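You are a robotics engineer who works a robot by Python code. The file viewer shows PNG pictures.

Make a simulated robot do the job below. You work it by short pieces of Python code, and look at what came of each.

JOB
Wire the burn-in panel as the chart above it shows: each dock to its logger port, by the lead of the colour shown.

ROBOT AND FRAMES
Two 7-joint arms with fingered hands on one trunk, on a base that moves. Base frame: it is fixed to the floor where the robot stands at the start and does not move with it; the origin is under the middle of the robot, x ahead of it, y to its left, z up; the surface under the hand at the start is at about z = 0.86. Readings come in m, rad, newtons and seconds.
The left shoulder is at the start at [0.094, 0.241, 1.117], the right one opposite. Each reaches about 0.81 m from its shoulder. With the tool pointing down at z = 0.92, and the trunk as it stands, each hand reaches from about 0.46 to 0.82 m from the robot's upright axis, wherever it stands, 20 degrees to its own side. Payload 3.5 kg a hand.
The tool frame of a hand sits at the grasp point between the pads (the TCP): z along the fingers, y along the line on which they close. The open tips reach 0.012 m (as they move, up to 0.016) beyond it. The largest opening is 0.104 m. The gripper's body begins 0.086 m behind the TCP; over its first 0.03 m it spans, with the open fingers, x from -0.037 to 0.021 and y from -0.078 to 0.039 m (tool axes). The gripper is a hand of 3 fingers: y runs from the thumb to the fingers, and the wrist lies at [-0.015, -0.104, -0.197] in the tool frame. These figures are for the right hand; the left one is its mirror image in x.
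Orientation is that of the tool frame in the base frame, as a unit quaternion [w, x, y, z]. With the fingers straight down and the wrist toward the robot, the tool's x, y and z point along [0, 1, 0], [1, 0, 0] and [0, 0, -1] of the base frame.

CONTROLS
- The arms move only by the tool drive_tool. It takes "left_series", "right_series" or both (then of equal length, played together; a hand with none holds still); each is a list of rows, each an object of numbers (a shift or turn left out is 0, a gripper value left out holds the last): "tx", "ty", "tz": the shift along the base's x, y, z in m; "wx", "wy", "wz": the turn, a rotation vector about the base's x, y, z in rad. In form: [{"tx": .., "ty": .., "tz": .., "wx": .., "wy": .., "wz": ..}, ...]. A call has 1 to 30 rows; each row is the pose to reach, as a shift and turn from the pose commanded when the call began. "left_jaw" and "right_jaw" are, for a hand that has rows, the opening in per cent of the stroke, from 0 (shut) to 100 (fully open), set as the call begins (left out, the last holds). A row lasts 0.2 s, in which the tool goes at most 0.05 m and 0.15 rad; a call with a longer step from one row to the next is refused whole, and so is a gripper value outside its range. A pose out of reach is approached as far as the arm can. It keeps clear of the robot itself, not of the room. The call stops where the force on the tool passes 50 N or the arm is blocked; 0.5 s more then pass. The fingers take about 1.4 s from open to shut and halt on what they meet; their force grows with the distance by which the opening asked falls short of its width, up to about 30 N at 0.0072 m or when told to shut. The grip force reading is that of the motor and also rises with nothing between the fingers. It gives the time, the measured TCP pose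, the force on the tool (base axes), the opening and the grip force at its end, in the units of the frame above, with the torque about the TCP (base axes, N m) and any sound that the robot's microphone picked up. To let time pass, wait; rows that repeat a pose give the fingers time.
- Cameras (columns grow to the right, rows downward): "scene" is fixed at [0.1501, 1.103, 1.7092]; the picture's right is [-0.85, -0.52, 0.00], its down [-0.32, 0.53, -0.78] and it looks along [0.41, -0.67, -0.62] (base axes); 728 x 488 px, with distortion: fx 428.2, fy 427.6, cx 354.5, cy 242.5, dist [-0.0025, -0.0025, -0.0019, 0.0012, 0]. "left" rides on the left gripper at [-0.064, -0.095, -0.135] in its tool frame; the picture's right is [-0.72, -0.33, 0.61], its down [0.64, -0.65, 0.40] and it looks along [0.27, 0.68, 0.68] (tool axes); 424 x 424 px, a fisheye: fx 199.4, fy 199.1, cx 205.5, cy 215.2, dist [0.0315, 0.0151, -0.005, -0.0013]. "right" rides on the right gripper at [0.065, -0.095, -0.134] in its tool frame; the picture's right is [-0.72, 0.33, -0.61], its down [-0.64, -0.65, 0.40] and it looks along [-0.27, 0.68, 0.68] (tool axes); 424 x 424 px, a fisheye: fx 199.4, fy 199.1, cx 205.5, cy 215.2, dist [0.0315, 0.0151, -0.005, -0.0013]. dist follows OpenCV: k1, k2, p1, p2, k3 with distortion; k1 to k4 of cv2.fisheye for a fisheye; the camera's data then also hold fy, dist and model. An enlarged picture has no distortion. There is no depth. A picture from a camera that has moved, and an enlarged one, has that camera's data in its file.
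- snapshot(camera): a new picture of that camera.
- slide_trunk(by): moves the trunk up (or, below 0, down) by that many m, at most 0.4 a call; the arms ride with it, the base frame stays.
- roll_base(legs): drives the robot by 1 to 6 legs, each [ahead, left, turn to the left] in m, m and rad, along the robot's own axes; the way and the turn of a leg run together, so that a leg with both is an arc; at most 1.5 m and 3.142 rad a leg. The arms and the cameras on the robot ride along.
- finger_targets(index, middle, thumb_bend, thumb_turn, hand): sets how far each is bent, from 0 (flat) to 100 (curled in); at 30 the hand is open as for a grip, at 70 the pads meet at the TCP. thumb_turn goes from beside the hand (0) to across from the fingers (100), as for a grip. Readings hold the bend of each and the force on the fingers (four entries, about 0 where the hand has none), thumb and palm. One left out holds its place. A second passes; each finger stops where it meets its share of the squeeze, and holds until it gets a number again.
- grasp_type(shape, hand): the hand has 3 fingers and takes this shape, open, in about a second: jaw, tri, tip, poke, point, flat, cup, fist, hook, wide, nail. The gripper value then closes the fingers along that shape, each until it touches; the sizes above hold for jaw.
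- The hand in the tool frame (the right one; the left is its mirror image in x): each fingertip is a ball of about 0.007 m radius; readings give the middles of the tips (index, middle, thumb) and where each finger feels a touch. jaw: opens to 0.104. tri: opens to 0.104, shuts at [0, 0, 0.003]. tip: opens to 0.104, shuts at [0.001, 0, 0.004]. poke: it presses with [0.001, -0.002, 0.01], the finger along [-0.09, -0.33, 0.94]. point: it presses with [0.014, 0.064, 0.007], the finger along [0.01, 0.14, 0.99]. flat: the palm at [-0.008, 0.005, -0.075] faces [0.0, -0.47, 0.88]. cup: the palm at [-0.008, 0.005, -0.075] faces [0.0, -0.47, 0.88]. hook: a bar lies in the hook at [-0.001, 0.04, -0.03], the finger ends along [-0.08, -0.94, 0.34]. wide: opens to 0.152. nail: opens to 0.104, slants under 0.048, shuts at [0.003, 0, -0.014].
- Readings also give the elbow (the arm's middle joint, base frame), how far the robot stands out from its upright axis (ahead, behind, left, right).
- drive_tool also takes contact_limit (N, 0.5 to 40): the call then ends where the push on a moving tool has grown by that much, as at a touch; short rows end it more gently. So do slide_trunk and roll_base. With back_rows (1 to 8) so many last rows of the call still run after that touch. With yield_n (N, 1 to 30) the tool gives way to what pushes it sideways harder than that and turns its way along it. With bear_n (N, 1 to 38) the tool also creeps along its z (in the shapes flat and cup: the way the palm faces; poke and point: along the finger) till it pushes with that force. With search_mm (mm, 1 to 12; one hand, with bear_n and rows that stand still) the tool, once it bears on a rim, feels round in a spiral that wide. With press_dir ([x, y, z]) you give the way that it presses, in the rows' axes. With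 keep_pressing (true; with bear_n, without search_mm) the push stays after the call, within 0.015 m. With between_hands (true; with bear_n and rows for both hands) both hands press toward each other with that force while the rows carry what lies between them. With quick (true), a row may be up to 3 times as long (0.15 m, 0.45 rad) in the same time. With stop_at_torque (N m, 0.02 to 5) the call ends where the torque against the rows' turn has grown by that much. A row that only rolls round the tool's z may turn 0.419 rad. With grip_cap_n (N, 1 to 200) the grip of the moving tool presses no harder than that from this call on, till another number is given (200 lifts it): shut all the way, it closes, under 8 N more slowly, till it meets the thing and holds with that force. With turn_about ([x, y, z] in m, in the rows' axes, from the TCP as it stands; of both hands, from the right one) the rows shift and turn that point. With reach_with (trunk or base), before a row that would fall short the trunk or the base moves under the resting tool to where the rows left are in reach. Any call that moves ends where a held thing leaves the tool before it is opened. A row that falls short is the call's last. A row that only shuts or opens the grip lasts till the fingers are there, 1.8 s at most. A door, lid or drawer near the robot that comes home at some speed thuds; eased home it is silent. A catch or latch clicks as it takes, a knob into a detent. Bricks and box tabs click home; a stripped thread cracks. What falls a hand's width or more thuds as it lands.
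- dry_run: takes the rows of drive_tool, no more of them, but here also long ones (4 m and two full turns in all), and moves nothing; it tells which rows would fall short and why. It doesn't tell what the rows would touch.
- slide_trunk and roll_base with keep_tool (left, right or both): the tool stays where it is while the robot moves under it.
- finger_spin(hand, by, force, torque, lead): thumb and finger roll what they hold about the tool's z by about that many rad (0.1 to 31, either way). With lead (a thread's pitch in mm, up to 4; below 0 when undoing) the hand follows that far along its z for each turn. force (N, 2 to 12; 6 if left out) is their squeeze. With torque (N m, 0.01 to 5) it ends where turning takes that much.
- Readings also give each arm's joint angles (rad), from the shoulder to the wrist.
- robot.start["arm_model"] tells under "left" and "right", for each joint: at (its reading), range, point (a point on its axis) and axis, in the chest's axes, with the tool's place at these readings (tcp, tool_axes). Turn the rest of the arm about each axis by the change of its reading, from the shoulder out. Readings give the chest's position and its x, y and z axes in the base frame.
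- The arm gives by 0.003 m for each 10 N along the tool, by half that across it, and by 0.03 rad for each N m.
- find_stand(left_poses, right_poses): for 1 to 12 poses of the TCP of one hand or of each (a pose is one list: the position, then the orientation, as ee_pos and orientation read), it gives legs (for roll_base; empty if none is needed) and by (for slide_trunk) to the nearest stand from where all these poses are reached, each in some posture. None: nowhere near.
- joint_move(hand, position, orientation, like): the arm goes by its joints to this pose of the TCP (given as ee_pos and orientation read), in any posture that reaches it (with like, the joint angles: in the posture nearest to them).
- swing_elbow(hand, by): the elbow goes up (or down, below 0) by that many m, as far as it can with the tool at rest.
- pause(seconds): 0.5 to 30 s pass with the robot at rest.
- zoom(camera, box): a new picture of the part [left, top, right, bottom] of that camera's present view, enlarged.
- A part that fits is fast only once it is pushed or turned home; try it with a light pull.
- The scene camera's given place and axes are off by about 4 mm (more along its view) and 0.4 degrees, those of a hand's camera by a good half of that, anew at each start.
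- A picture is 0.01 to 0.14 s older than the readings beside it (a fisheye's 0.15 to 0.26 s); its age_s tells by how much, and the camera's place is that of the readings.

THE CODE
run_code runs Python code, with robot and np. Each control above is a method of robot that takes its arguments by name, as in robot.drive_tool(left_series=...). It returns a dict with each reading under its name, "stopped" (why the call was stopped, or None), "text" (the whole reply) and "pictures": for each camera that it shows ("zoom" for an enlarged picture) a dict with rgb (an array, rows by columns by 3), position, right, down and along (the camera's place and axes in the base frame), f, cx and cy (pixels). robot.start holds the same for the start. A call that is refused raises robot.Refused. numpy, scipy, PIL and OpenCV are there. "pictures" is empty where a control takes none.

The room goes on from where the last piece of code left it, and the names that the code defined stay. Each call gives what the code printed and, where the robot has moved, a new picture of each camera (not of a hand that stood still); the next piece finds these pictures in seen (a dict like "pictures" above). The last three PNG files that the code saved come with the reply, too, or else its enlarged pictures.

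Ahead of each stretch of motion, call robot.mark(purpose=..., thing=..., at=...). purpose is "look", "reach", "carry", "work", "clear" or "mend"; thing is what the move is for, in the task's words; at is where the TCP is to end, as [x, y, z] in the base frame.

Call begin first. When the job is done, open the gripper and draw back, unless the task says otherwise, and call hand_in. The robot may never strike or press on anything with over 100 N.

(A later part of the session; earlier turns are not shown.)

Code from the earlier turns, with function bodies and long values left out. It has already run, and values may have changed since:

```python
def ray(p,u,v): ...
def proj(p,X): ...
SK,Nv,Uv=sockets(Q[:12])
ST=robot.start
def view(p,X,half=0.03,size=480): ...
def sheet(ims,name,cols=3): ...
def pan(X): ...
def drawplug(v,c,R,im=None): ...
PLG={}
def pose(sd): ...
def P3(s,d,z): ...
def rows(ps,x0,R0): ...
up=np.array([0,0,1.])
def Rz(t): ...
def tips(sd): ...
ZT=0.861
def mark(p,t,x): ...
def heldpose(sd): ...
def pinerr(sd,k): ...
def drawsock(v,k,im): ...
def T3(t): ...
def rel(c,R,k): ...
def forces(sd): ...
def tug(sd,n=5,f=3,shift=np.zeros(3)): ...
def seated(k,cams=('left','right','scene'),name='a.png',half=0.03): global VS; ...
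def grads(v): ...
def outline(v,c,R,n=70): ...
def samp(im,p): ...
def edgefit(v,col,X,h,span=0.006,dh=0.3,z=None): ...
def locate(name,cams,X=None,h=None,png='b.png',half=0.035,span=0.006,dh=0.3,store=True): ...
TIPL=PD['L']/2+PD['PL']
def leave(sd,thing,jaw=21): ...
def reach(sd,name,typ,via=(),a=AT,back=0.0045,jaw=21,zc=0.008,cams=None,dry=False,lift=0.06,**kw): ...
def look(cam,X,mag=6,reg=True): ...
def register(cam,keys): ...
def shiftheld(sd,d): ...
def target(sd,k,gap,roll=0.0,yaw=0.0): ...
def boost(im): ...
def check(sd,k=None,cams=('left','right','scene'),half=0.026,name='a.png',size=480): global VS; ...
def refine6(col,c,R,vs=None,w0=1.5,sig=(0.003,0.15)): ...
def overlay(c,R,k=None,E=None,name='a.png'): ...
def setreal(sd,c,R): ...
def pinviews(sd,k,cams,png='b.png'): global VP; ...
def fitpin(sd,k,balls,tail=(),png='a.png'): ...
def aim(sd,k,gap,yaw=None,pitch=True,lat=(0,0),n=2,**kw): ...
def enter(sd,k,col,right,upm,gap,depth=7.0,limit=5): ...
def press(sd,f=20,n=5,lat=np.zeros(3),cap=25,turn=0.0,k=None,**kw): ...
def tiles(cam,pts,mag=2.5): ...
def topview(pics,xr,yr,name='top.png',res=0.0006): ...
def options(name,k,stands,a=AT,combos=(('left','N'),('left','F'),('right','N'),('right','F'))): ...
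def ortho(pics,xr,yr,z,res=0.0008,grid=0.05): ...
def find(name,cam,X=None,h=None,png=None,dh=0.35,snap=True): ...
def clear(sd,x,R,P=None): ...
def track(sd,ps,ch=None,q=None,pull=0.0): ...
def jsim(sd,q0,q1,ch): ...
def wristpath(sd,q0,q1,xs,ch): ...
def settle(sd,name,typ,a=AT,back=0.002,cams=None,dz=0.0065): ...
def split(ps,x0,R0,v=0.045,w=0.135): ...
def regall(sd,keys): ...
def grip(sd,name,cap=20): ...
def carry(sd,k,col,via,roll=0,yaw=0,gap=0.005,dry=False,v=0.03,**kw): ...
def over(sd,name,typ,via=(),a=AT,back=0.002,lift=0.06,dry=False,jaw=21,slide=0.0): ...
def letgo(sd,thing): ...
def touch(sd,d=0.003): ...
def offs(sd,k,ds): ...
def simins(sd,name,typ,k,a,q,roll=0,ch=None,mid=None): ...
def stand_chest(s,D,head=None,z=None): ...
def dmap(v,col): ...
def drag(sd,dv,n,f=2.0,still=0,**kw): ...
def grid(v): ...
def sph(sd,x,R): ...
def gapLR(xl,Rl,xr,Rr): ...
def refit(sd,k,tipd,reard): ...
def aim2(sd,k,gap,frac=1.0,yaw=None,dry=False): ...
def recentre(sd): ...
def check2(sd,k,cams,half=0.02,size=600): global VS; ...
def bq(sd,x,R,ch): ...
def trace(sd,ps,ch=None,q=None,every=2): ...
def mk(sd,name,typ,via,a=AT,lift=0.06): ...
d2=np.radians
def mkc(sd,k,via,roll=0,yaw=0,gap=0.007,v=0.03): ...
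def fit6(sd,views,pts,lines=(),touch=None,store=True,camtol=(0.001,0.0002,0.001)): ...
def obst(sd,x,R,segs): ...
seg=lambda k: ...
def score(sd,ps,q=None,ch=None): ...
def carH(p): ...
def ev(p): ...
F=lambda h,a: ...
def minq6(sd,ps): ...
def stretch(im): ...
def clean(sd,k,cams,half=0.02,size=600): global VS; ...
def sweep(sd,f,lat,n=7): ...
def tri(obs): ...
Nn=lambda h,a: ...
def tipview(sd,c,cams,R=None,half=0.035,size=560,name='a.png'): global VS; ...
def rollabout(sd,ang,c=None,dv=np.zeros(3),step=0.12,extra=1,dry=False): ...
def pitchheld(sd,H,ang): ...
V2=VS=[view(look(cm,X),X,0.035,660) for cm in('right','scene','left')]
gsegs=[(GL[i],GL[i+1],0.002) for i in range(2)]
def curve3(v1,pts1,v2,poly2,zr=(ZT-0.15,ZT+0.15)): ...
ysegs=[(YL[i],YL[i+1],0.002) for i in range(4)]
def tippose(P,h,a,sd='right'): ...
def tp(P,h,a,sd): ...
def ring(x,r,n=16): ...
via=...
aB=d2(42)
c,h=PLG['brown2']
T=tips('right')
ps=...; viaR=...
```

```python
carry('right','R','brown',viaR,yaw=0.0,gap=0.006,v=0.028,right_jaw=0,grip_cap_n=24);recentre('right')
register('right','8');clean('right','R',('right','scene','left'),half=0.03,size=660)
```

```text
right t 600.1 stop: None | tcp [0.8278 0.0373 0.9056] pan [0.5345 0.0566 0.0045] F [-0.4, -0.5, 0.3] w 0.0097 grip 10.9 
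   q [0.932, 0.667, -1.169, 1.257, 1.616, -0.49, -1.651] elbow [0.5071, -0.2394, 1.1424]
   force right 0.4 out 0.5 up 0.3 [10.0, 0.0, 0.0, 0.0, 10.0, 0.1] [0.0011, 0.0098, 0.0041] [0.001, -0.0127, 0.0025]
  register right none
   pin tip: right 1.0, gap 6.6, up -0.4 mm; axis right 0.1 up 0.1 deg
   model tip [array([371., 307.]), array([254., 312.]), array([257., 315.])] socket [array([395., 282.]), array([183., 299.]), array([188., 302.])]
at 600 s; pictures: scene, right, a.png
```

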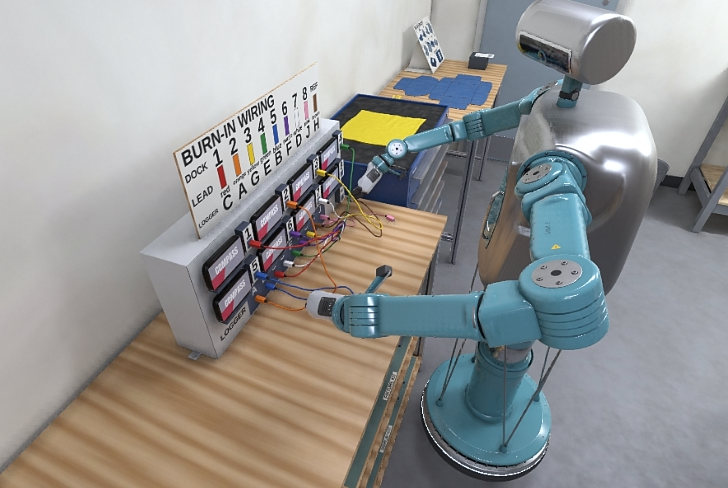

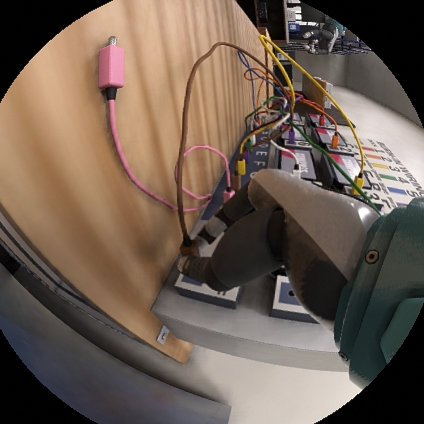

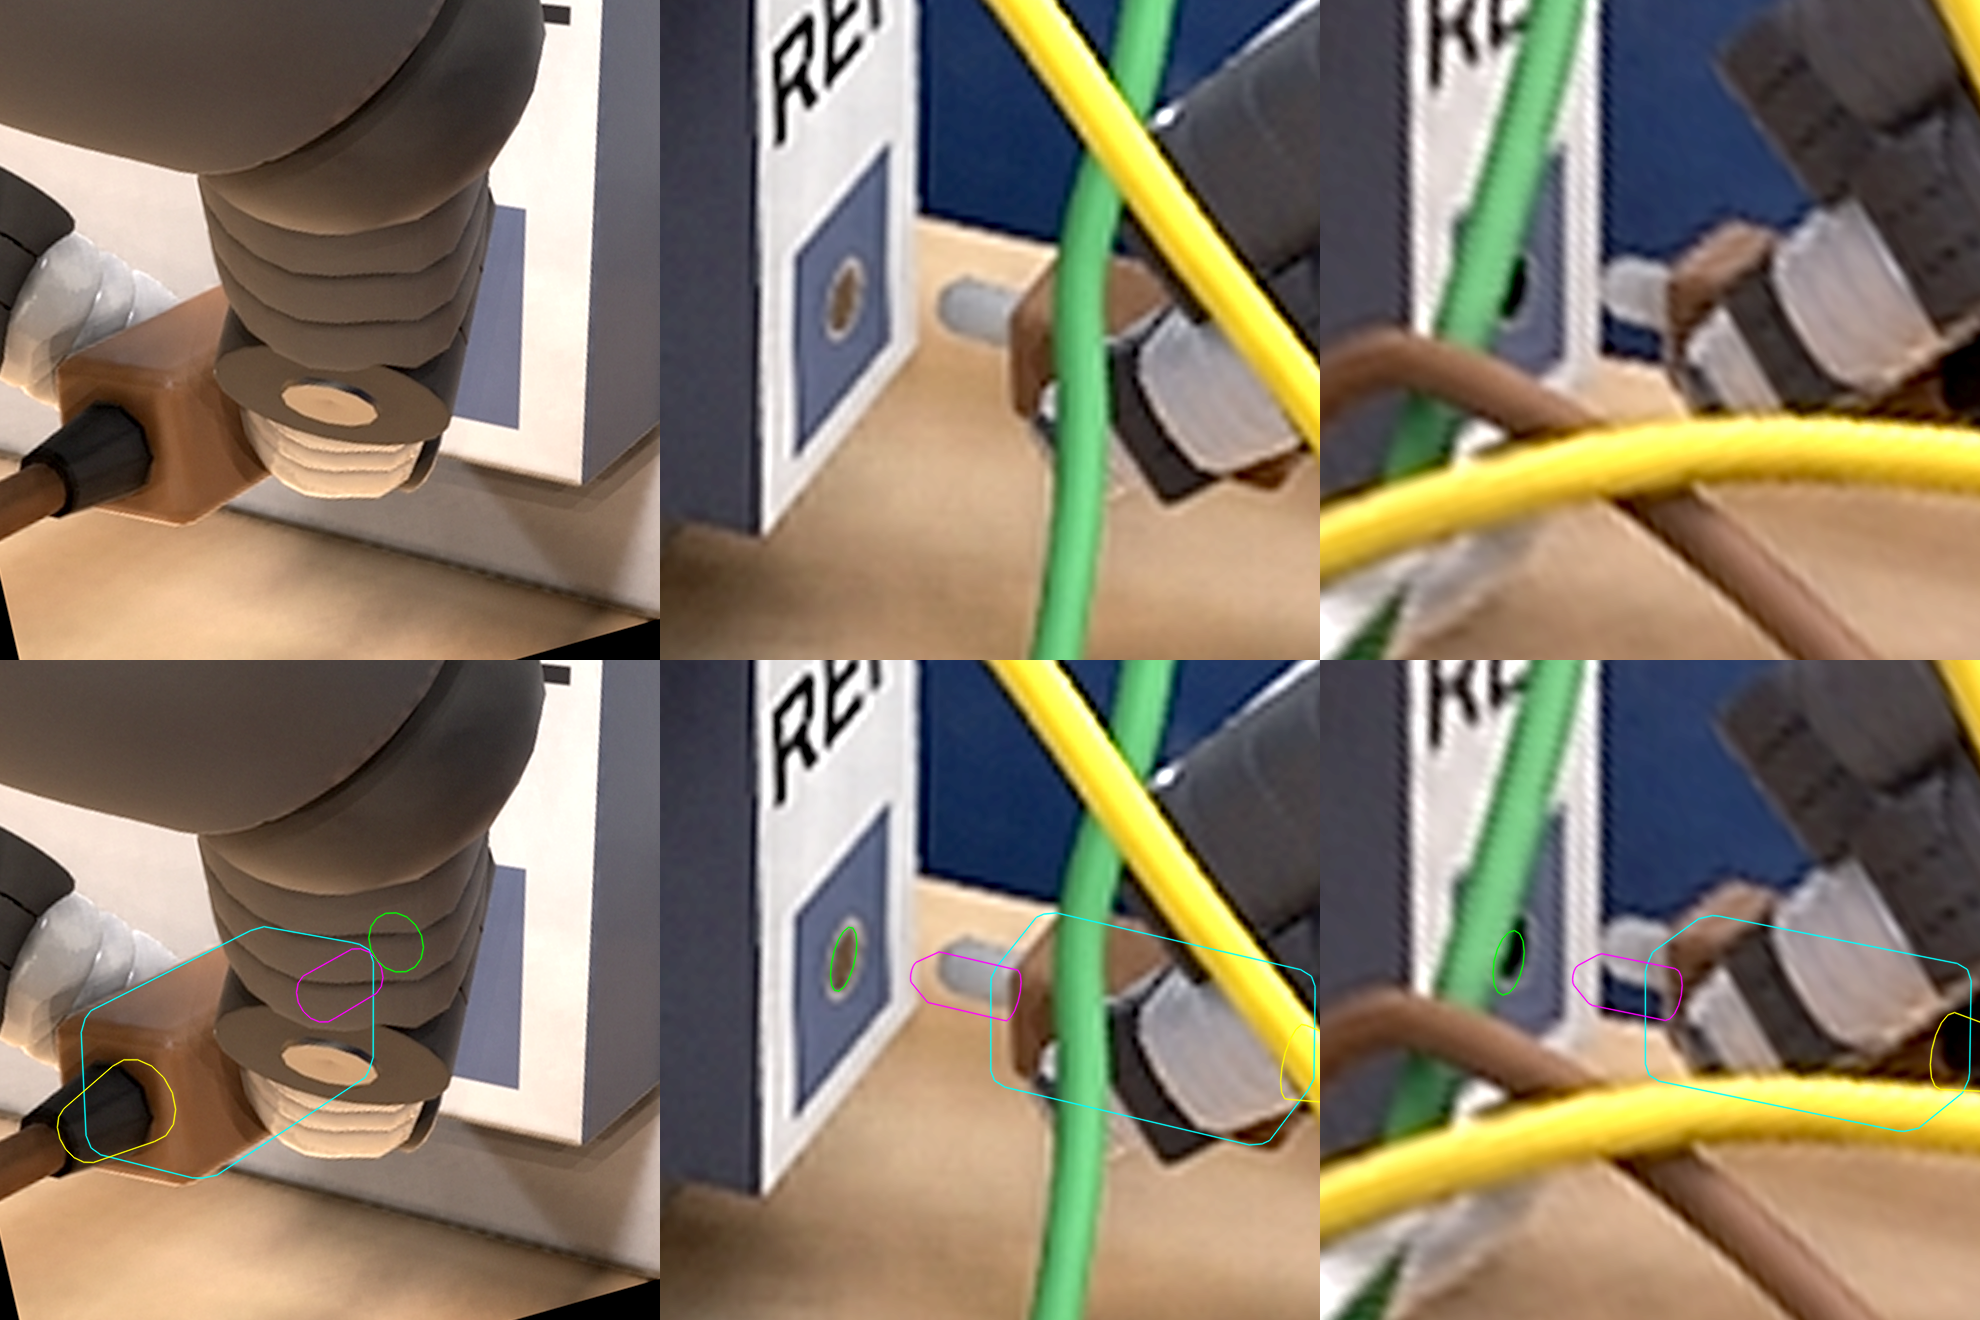

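```python
def onface(v,uv,k):
    o,d=ray(v,*uv);return o+d*((SK[k]-o)@Nv)/(d@Nv)
cs=[(229,145),(228,365),(137,245),(137,460),(103,537),(257,347)]
CP=[onface(VS[1],u,'R') for u in cs];print([np.round([(p-SK['R'])@Uv*1e3,(p-SK['R'])[2]*1e3],1) for p in CP])
for nm,(s_,z_) in (('TR',(11,11)),('BR',(11,-11)),('blk',(18.5,-15))):print(nm,proj(VS[0],SK['R']+Uv*s_/1e3+up*z_/1e3).round(1))
print([proj(VS[0],CP[i]).round(1) for i in(0,1,5)])
```

```text
[array([10.5, 10.5]), array([ 10.1, -13.1]), array([-10.3,  11.7]), array([-10.6, -11.2]), array([-18.3, -14.9]), array([ 16.8, -15.1])]
TR [501.3 187.8]
BR [495.1 409.3]
blk [565.3 463.4]
[array([496.8, 192.6]), array([486.3, 428.2]), array([549.1, 460.9])]
at 600 s; pictures: none, as the robot has not moved
```

```python
import inspect
clean('right','R',('right','scene','left'),half=0.03,size=660)
```

```text
   pin tip: right 1.0, gap 6.6, up -0.4 mm; axis right 0.1 up 0.1 deg
   model tip [array([371., 307.]), array([254., 312.]), array([257., 315.])] socket [array([395., 282.]), array([183., 299.]), array([188., 302.])]
at 600 s; pictures: a.png
```

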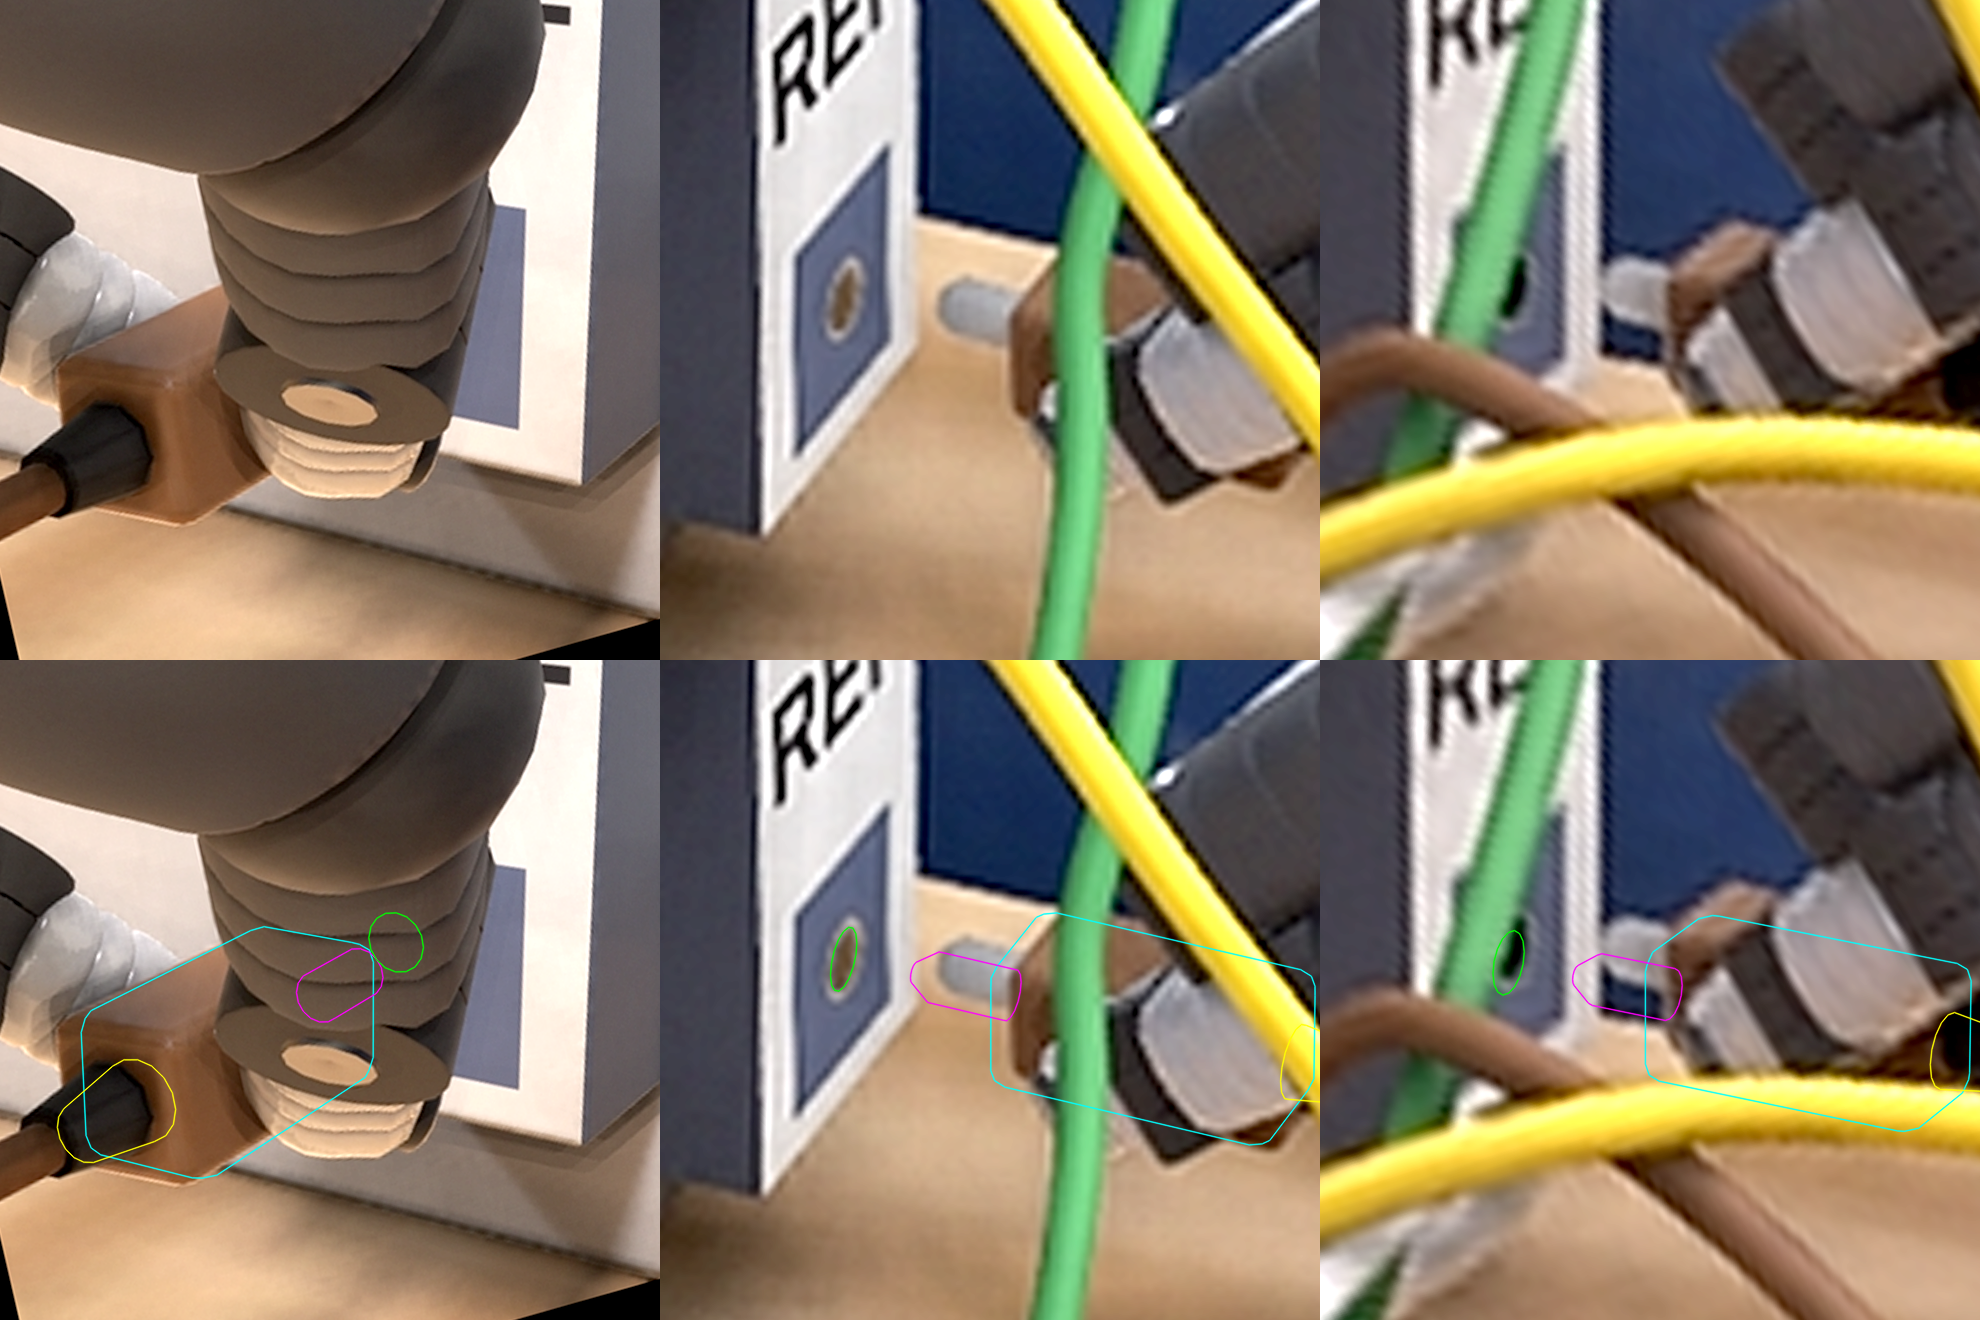

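```python
k='R'
for nm,X,uv in [('sq TR',SK[k]+Uv*0.011+up*0.011,(526,209)),('sq BR',SK[k]+Uv*0.011-up*0.011,(519,429)),('blk BR',SK[k]+Uv*0.0185-up*0.015,(582,485))]:
    print(nm,proj(VS[0],X).round(),uv,(onface(VS[0],uv,k)-SK[k])@Uv*1e3,(onface(VS[0],uv,k)-SK[k])[2]*1e3)
for nm,X,uv in [('sq TL',SK[k]-Uv*0.011+up*0.011,(135,255)),('sq BL',SK[k]-Uv*0.011-up*0.011,(135,456)),('sq TR',SK[k]+Uv*0.011+up*0.011,(230,144)),('sq BR',SK[k]+Uv*0.011-up*0.011,(229,343))]:
    print(nm,proj(VS[1],X).round(),uv)
L=13.7;E=6.2
co=np.array([22,20])
pts=[(0,(-L,E,E),np.array((60,365))-co),(0,(-L,-E,E),np.array((178,380))-co),(0,(-L,-E,-E),np.array((183,524))-co),(0,(-21.5,0,0),np.array((42,488))-co),
     (1,(23.5,0,0),(277,303)),(1,(L,E,E),(350,312)),(1,(L,E,-E),(353,405)),(1,(-L,E,-E),(615,490)),(2,(23.5,0,0),(283-3,278+10))]
c_,R_=fit6('right',VS,pts,store=False,camtol=(0.0005,0.0002,0.001))
t=c_+R_[:,0]*TIPL-SK[k];print(t@Uv*1e3,-t@Nv*1e3,t[2]*1e3,np.degrees(R_[:,0]@Uv),np.degrees(R_[2,0]))
sheet([drawsock(v,k,drawplug(v,c_,R_,stretch(v['rgb']))) for v in VS],'a.png',3)
```

```text
sq TR [501. 188.] (526, 209) 13.565076539711951 9.343555880070188
sq BR [495. 409.] (519, 429) 13.574696083720411 -12.499023622764781
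blk BR [565. 463.] (582, 485) 20.298092148122347 -16.826769713984667
sq TL [134. 256.] (135, 255)
sq BL [135. 460.] (135, 456)
sq TR [231. 138.] (230, 144)
sq BR [232. 341.] (229, 343)
res [-2.  -0.7 -1.4  0.4  1.1  2.1  2.5 -2.2  1.4 -1.6 -1.3 -1.5 -1.   2.6  1.   0.8  0.1  0.3] cam [-0.2  0.1 -0.3  0.  -0.   0.   0.5  0.   0.7]
roll -4.5 deg (left side up +)
1.5022667695116756 9.226184340459804 1.649985810913246 4.281354336012946 0.3702736961080127
at 600 s; pictures: a.png
```

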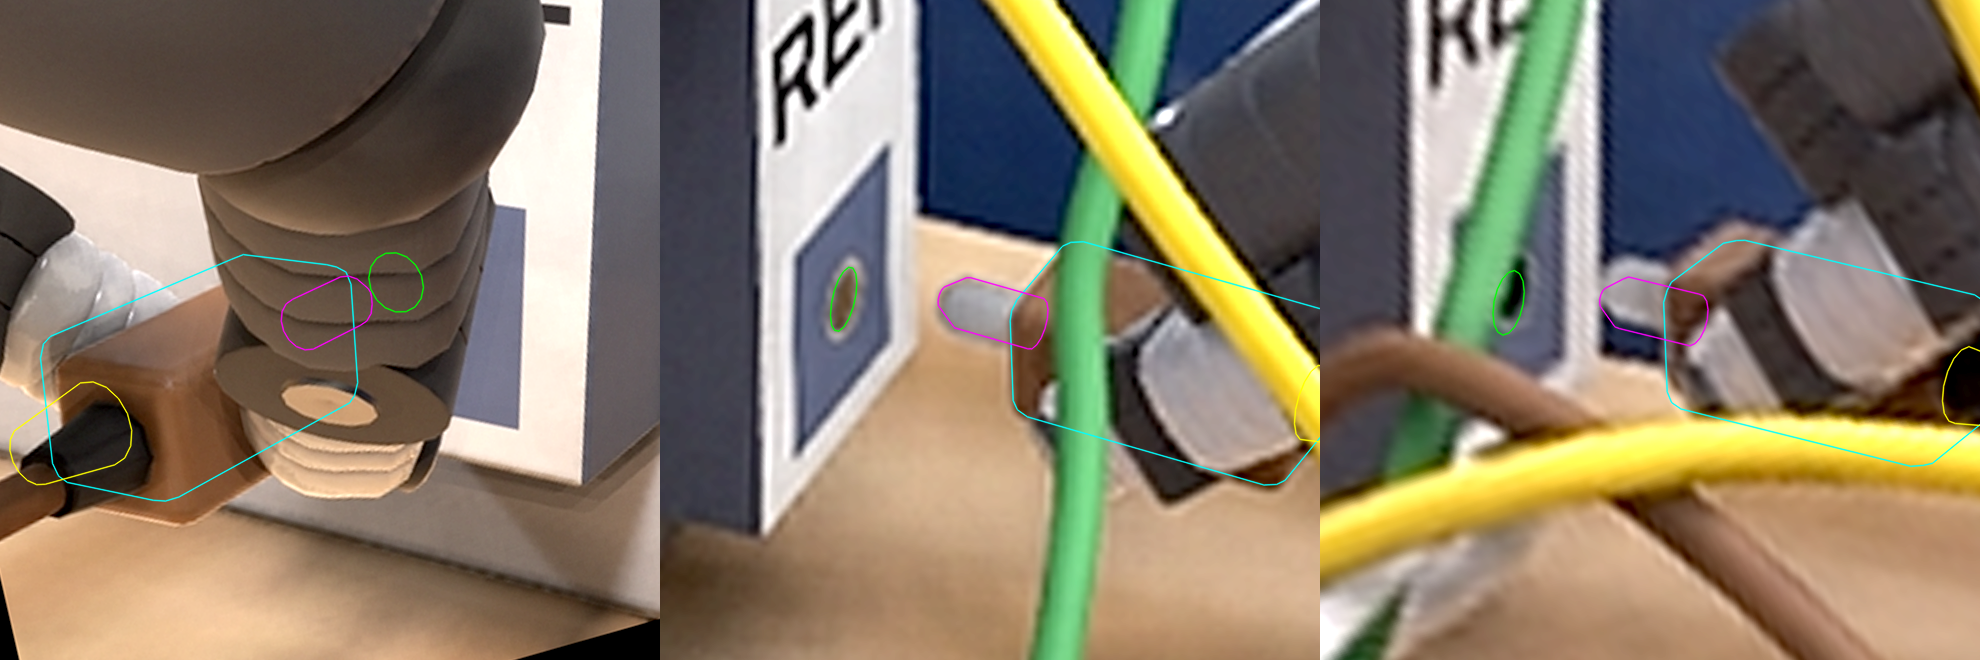

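```python
c_,R_=fit6('right',VS,pts,store=True,camtol=(0.0005,0.0002,0.001))
x,R=pose('right');mark('carry','the brown plug to REF',x+Nv*0.007)
aim2('right','R',0.002,1.0,yaw=0)
clean('right','R',('right','scene','left'),half=0.03,size=660)
for nm,X in [('sq TR',SK[k]+Uv*0.011+up*0.011),('sq BR',SK[k]+Uv*0.011-up*0.011),('blk BR',SK[k]+Uv*0.0185-up*0.015)]:
    print(nm,proj(VS[0],X).round())
```

```text
res [-2.  -0.7 -1.4  0.4  1.1  2.1  2.5 -2.2  1.4 -1.6 -1.3 -1.5 -1.   2.6  1.   0.8  0.1  0.3] cam [-0.2  0.1 -0.3  0.  -0.   0.   0.5  0.   0.7]
roll -4.5 deg (left side up +)
held [ 0.0005 -0.0003  0.0035]
right t 601.1 stop: None | tcp [0.8356 0.0391 0.9045] pan [0.5341 0.0486 0.0034] F [-2.5, 2.9, -0.2] w 0.0098 grip 18.3 
   q [0.935, 0.62, -1.115, 1.154, 1.735, -0.585, -1.847] elbow [0.5117, -0.2298, 1.1366]
   force right -3.3 out 2.0 up -0.2 [13.8, 0.0, 0.0, 0.0, 13.8, 0.0] [0.0068, 0.01, 0.0047] [-0.0001, -0.0107, 0.0025]
   pin tip: right -0.5, gap 1.2, up 0.4 mm; axis right 0.7 up -0.0 deg
   pin tip: right -0.5, gap 1.2, up 0.4 mm; axis right 0.7 up -0.0 deg
   model tip [array([376., 308.]), array([255., 312.]), array([258., 315.])] socket [array([387., 310.]), array([245., 310.]), array([249., 315.])]
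sq TR [491. 216.]
sq BR [485. 443.]
blk BR [555. 501.]
at 602 s; pictures: scene, right, a.png
```

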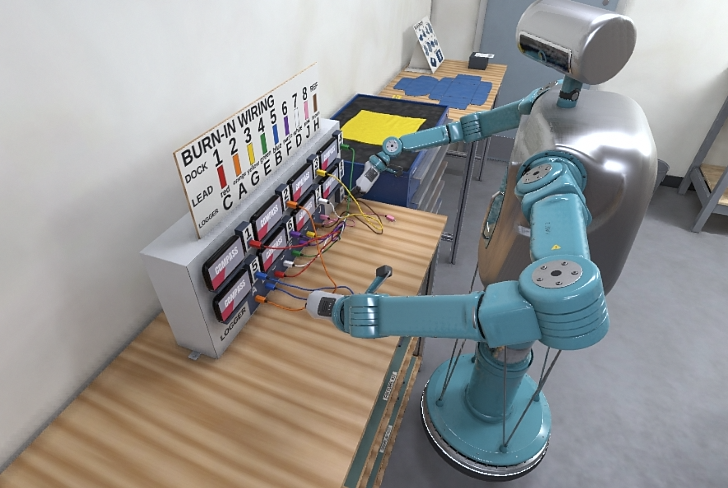

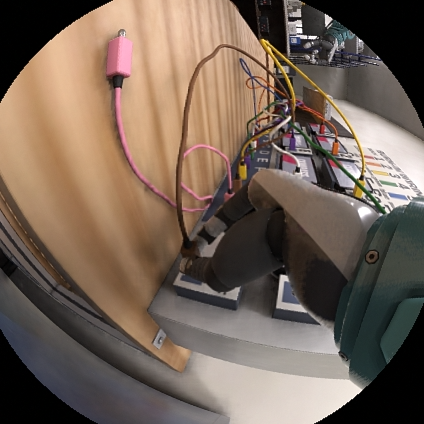

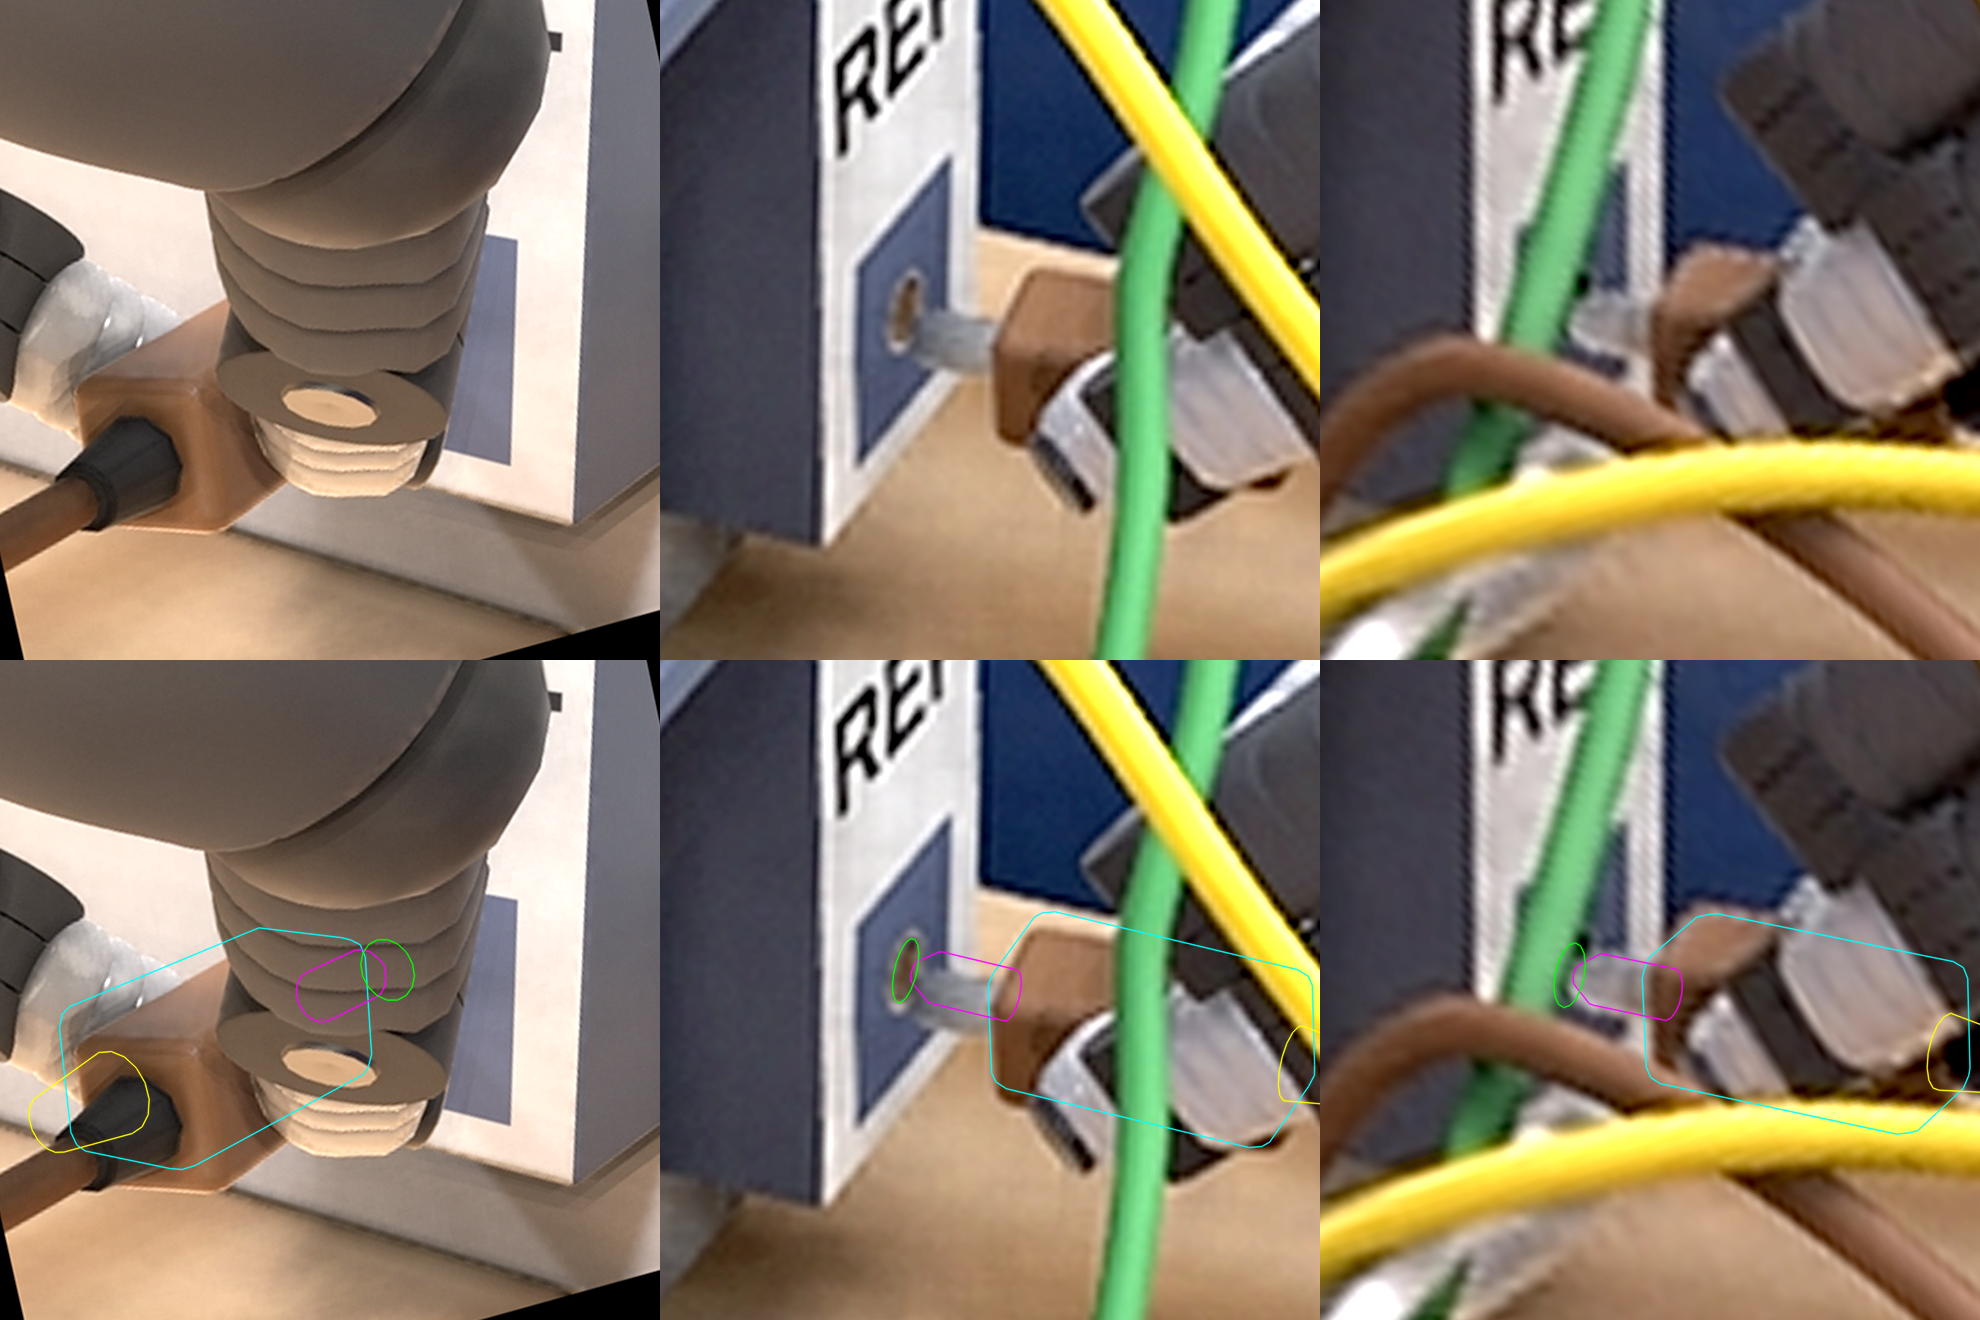

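```python
print({k_:v for k_,v in ST.items() if k_.startswith('right') and 'joint' not in k_})
V0=VS
Xc=SK['R']-Nv*0.010
VS=[view(look(cm,Xc),Xc,h_,660) for cm,h_ in (('scene',0.018),('left',0.018))]
raw=[stretch(v['rgb']) for v in VS]
c,R=heldpose('right')
sheet(raw+[drawsock(v,'R',drawplug(v,c,R,im.copy())) for v,im in zip(VS,raw)],'a.png',2)
for v in VS: print([ (proj(v,SK['R']+d*0.001)-proj(v,SK['R'])).round(1) for d in (Uv,up,-Nv)],proj(v,SK['R']).round())
```

```text
{'right_ee_pos': [0.8356, 0.0391, 0.9045], 'right_orientation': [0.352, -0.11, 0.929, 0.041], 'right_contact_force': [-2.5, 2.9, -0.2], 'right_wrist_torque': [-0.26, -0.08, -0.68], 'right_width': 0.0098, 'right_grip_force': 18.3, 'right_shape': 'tip', 'right_bend': [68.0, 100.0, 67.0, 100.0], 'right_finger forces': [13.8, 0.0, 0.0, 0.0, 13.8, 0.0], 'right_fingertips': [[0.0068, 0.01, 0.0047], [-0.0085, -0.0022, -0.0588], [-0.0001, -0.0107, 0.0025]], 'right_elbow': [0.5117, -0.2298, 1.1366], 'right_mean force': [-0.57, -0.07, 1.21], 'right_touch': [[0.0048, 0.0072, 0.003], None, [0.0016, -0.0056, 0.0028]]}
[array([ 7.3, -9. ]), array([ -0.1, -15.4]), array([16.8,  3.9])] [162. 291.]
[array([ 8.7, -6.1]), array([ -0.1, -16.9]), array([16. ,  3.2])] [169. 297.]
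at 602 s; pictures: a.png
```

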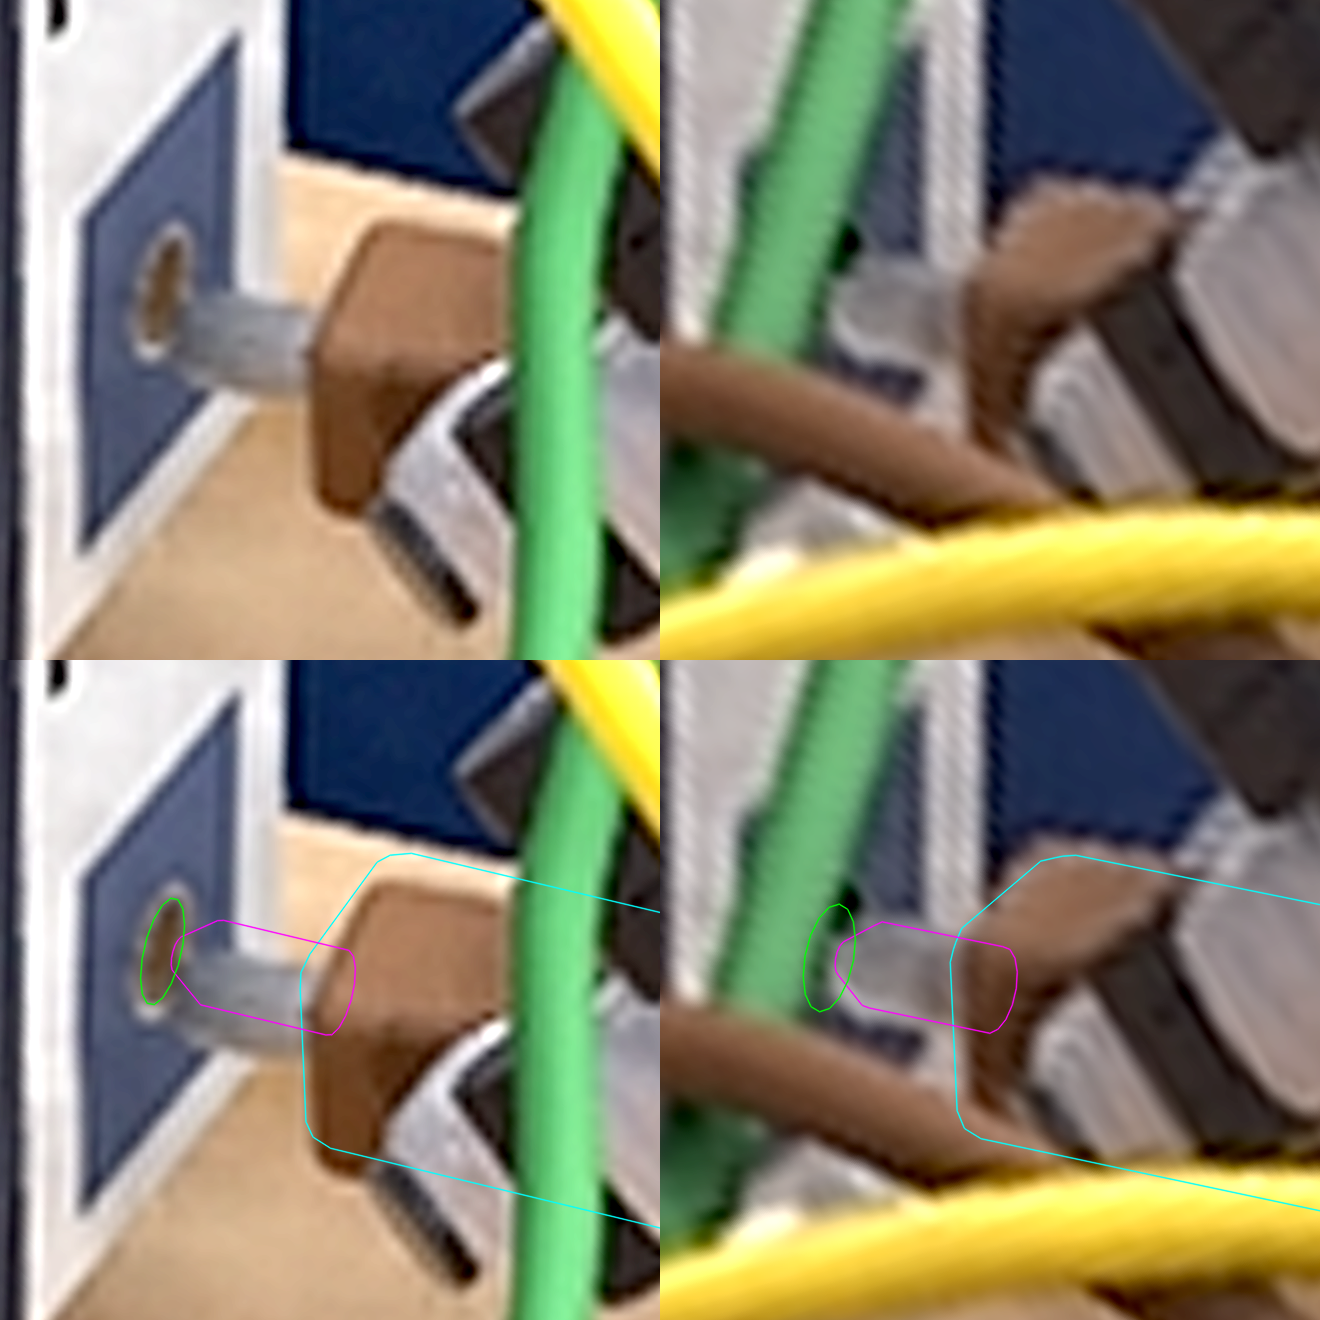

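```python
am=robot.start['arm_model']['right']
print([ (j['range']) for j in am['joints']] if 'joints' in am else am)
x,R=pose('right')
for nm,p in (('cam',[0.065,-0.095,-0.134]),('wrist',[-0.015,-0.104,-0.197])):
    X=x+R@np.array(p);print(nm,X.round(3),np.round(pan(X),3))
print(R.round(2))
Xc=x+R@np.array([0,-0.08,-0.15])
v1=view(look('scene',Xc,mag=3),Xc,0.2,800);v2=view(look('left',Xc,mag=3),Xc,0.2,800)
sheet([v1['rgb'],v2['rgb']],'a.png',2)
```

```text
{'at': [2.30907, -0.09442, -0.76952, 0.77929, 0.85713, -2.00992, 0.65956], 'range': [[-1.15192, 2.96706], [-0.40143, 2.56563], [-2.56563, 2.56563], [0.03491, 2.51327], [-2.86234, 2.86234], [-2.00713, 2.00713], [-3.00197, 3.00197]], 'point': [[0.02, -0.1735, 0.0], [0.02, -0.2405, 0.0], [0.0866, -0.232, 0.0606], [0.2268, -0.1922, 0.2161], [0.2659, -0.1551, 0.2926], [0.2943, -0.0502, 0.4476], [0.3357, -0.0502, 0.4114]], 'axis': [[0.0, -1.0, 0.0], [0.673, 0.0, -0.7397], [0.7364, 0.0943, 0.67], [-0.4181, -0.7151, 0.5602], [0.1501, 0.5539, 0.819], [0.4035, -0.7905, 0.4607], [0.7531, 0.001, -0.6579]], 'slides': [False, False, False, False, False, False, False], 'tcp': [0.4371, -0.0349, 0.2761], 'tool_axes': [[-0.0005, 1.0, 0.001], [0.9786, 0.0003, 0.2055], [0.2055, 0.0011, -0.9786]]}
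cam [ 0.724 -0.085  0.962] [0.637 0.18  0.061]
wrist [ 0.744 -0.09   1.062] [0.645 0.162 0.161]
[[-0.73 -0.23  0.64]
 [-0.18  0.97  0.15]
 [-0.66 -0.   -0.75]]
at 602 s; pictures: a.png
```

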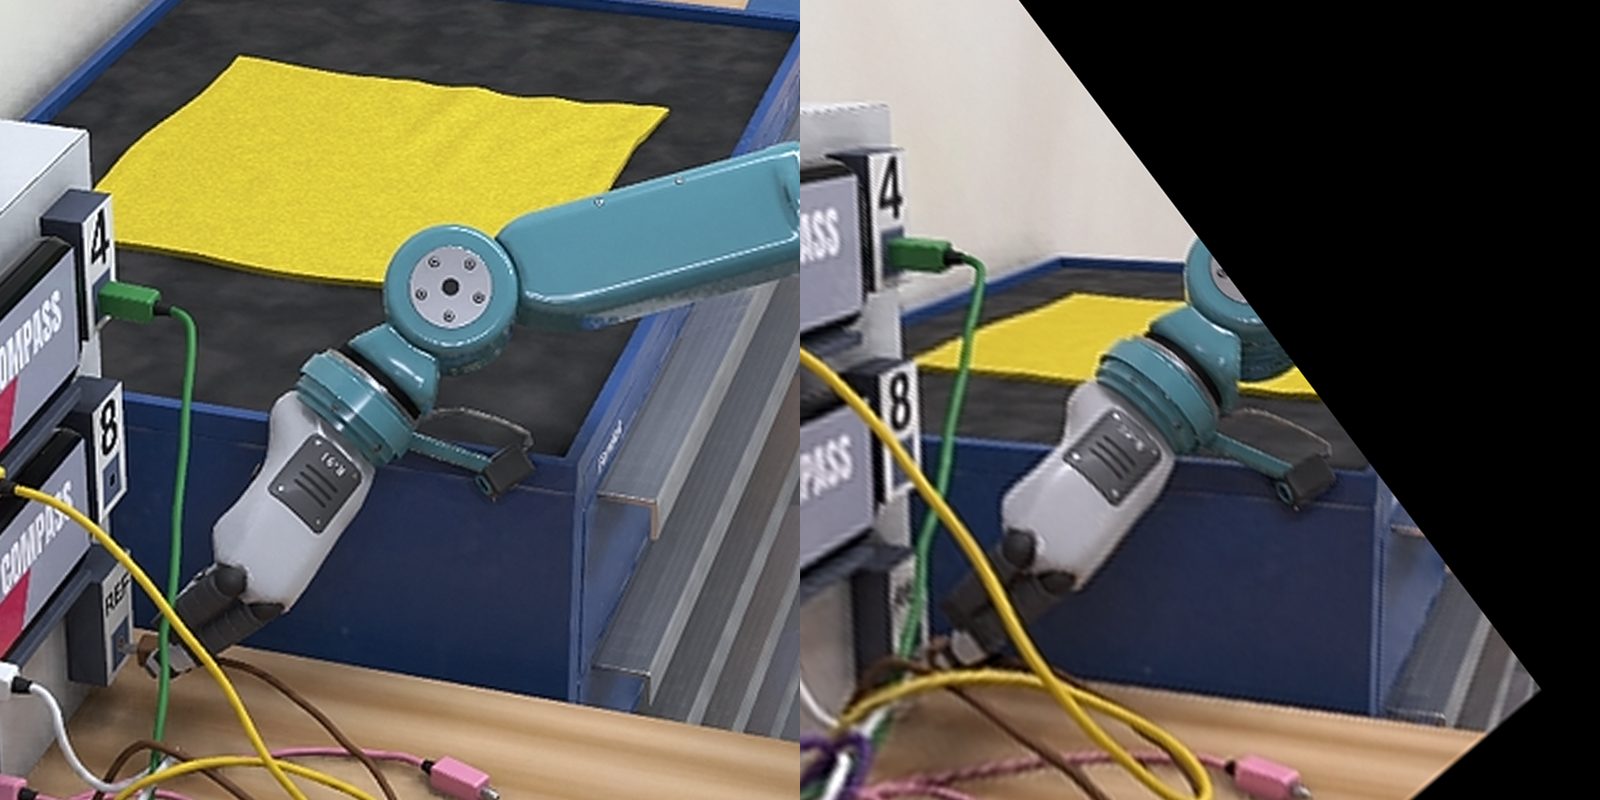

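```python
def tri2(obs):
    A_=np.zeros((3,3));b_=np.zeros(3)
    for v,uv in obs:
        o,d=ray(v,*uv);d=d/np.linalg.norm(d);M=np.eye(3)-np.outer(d,d);A_+=M;b_+=M@o
    return np.linalg.solve(A_,b_)
Xk=tri2([(v1,(575,458)),(v2,(575,470))]);print(Xk,pan(Xk),proj(v1,Xk),proj(v2,Xk))
def onz(v,uv,z):
    o,d=ray(v,*uv);return o+d*(z-o[2])/d[2]
for uv in [(575,458),(400,433),(260,412),(130,394)]:
    print(uv,np.round(pan(onz(v1,uv,Xk[2])),4))
Xc2=x+R@np.array([0.065,-0.095,-0.134])
w1=view(look('scene',Xc2),Xc2,0.05,700);w2=view(look('left',Xc2),Xc2,0.05,700)
sheet([stretch(w1['rgb']),stretch(w2['rgb'])],'a.png',2)
```

```text
[ 0.6836 -0.1135  0.9773] [0.6577 0.225  0.0762] [575.6166 458.1527] [574.3816 469.8602]
(575, 458) [0.6578 0.2246 0.0762]
(400, 433) [0.6564 0.1315 0.0762]
(260, 412) [0.6563 0.0546 0.0762]
(130, 394) [ 0.6546 -0.0181  0.0762]
at 602 s; pictures: a.png
```

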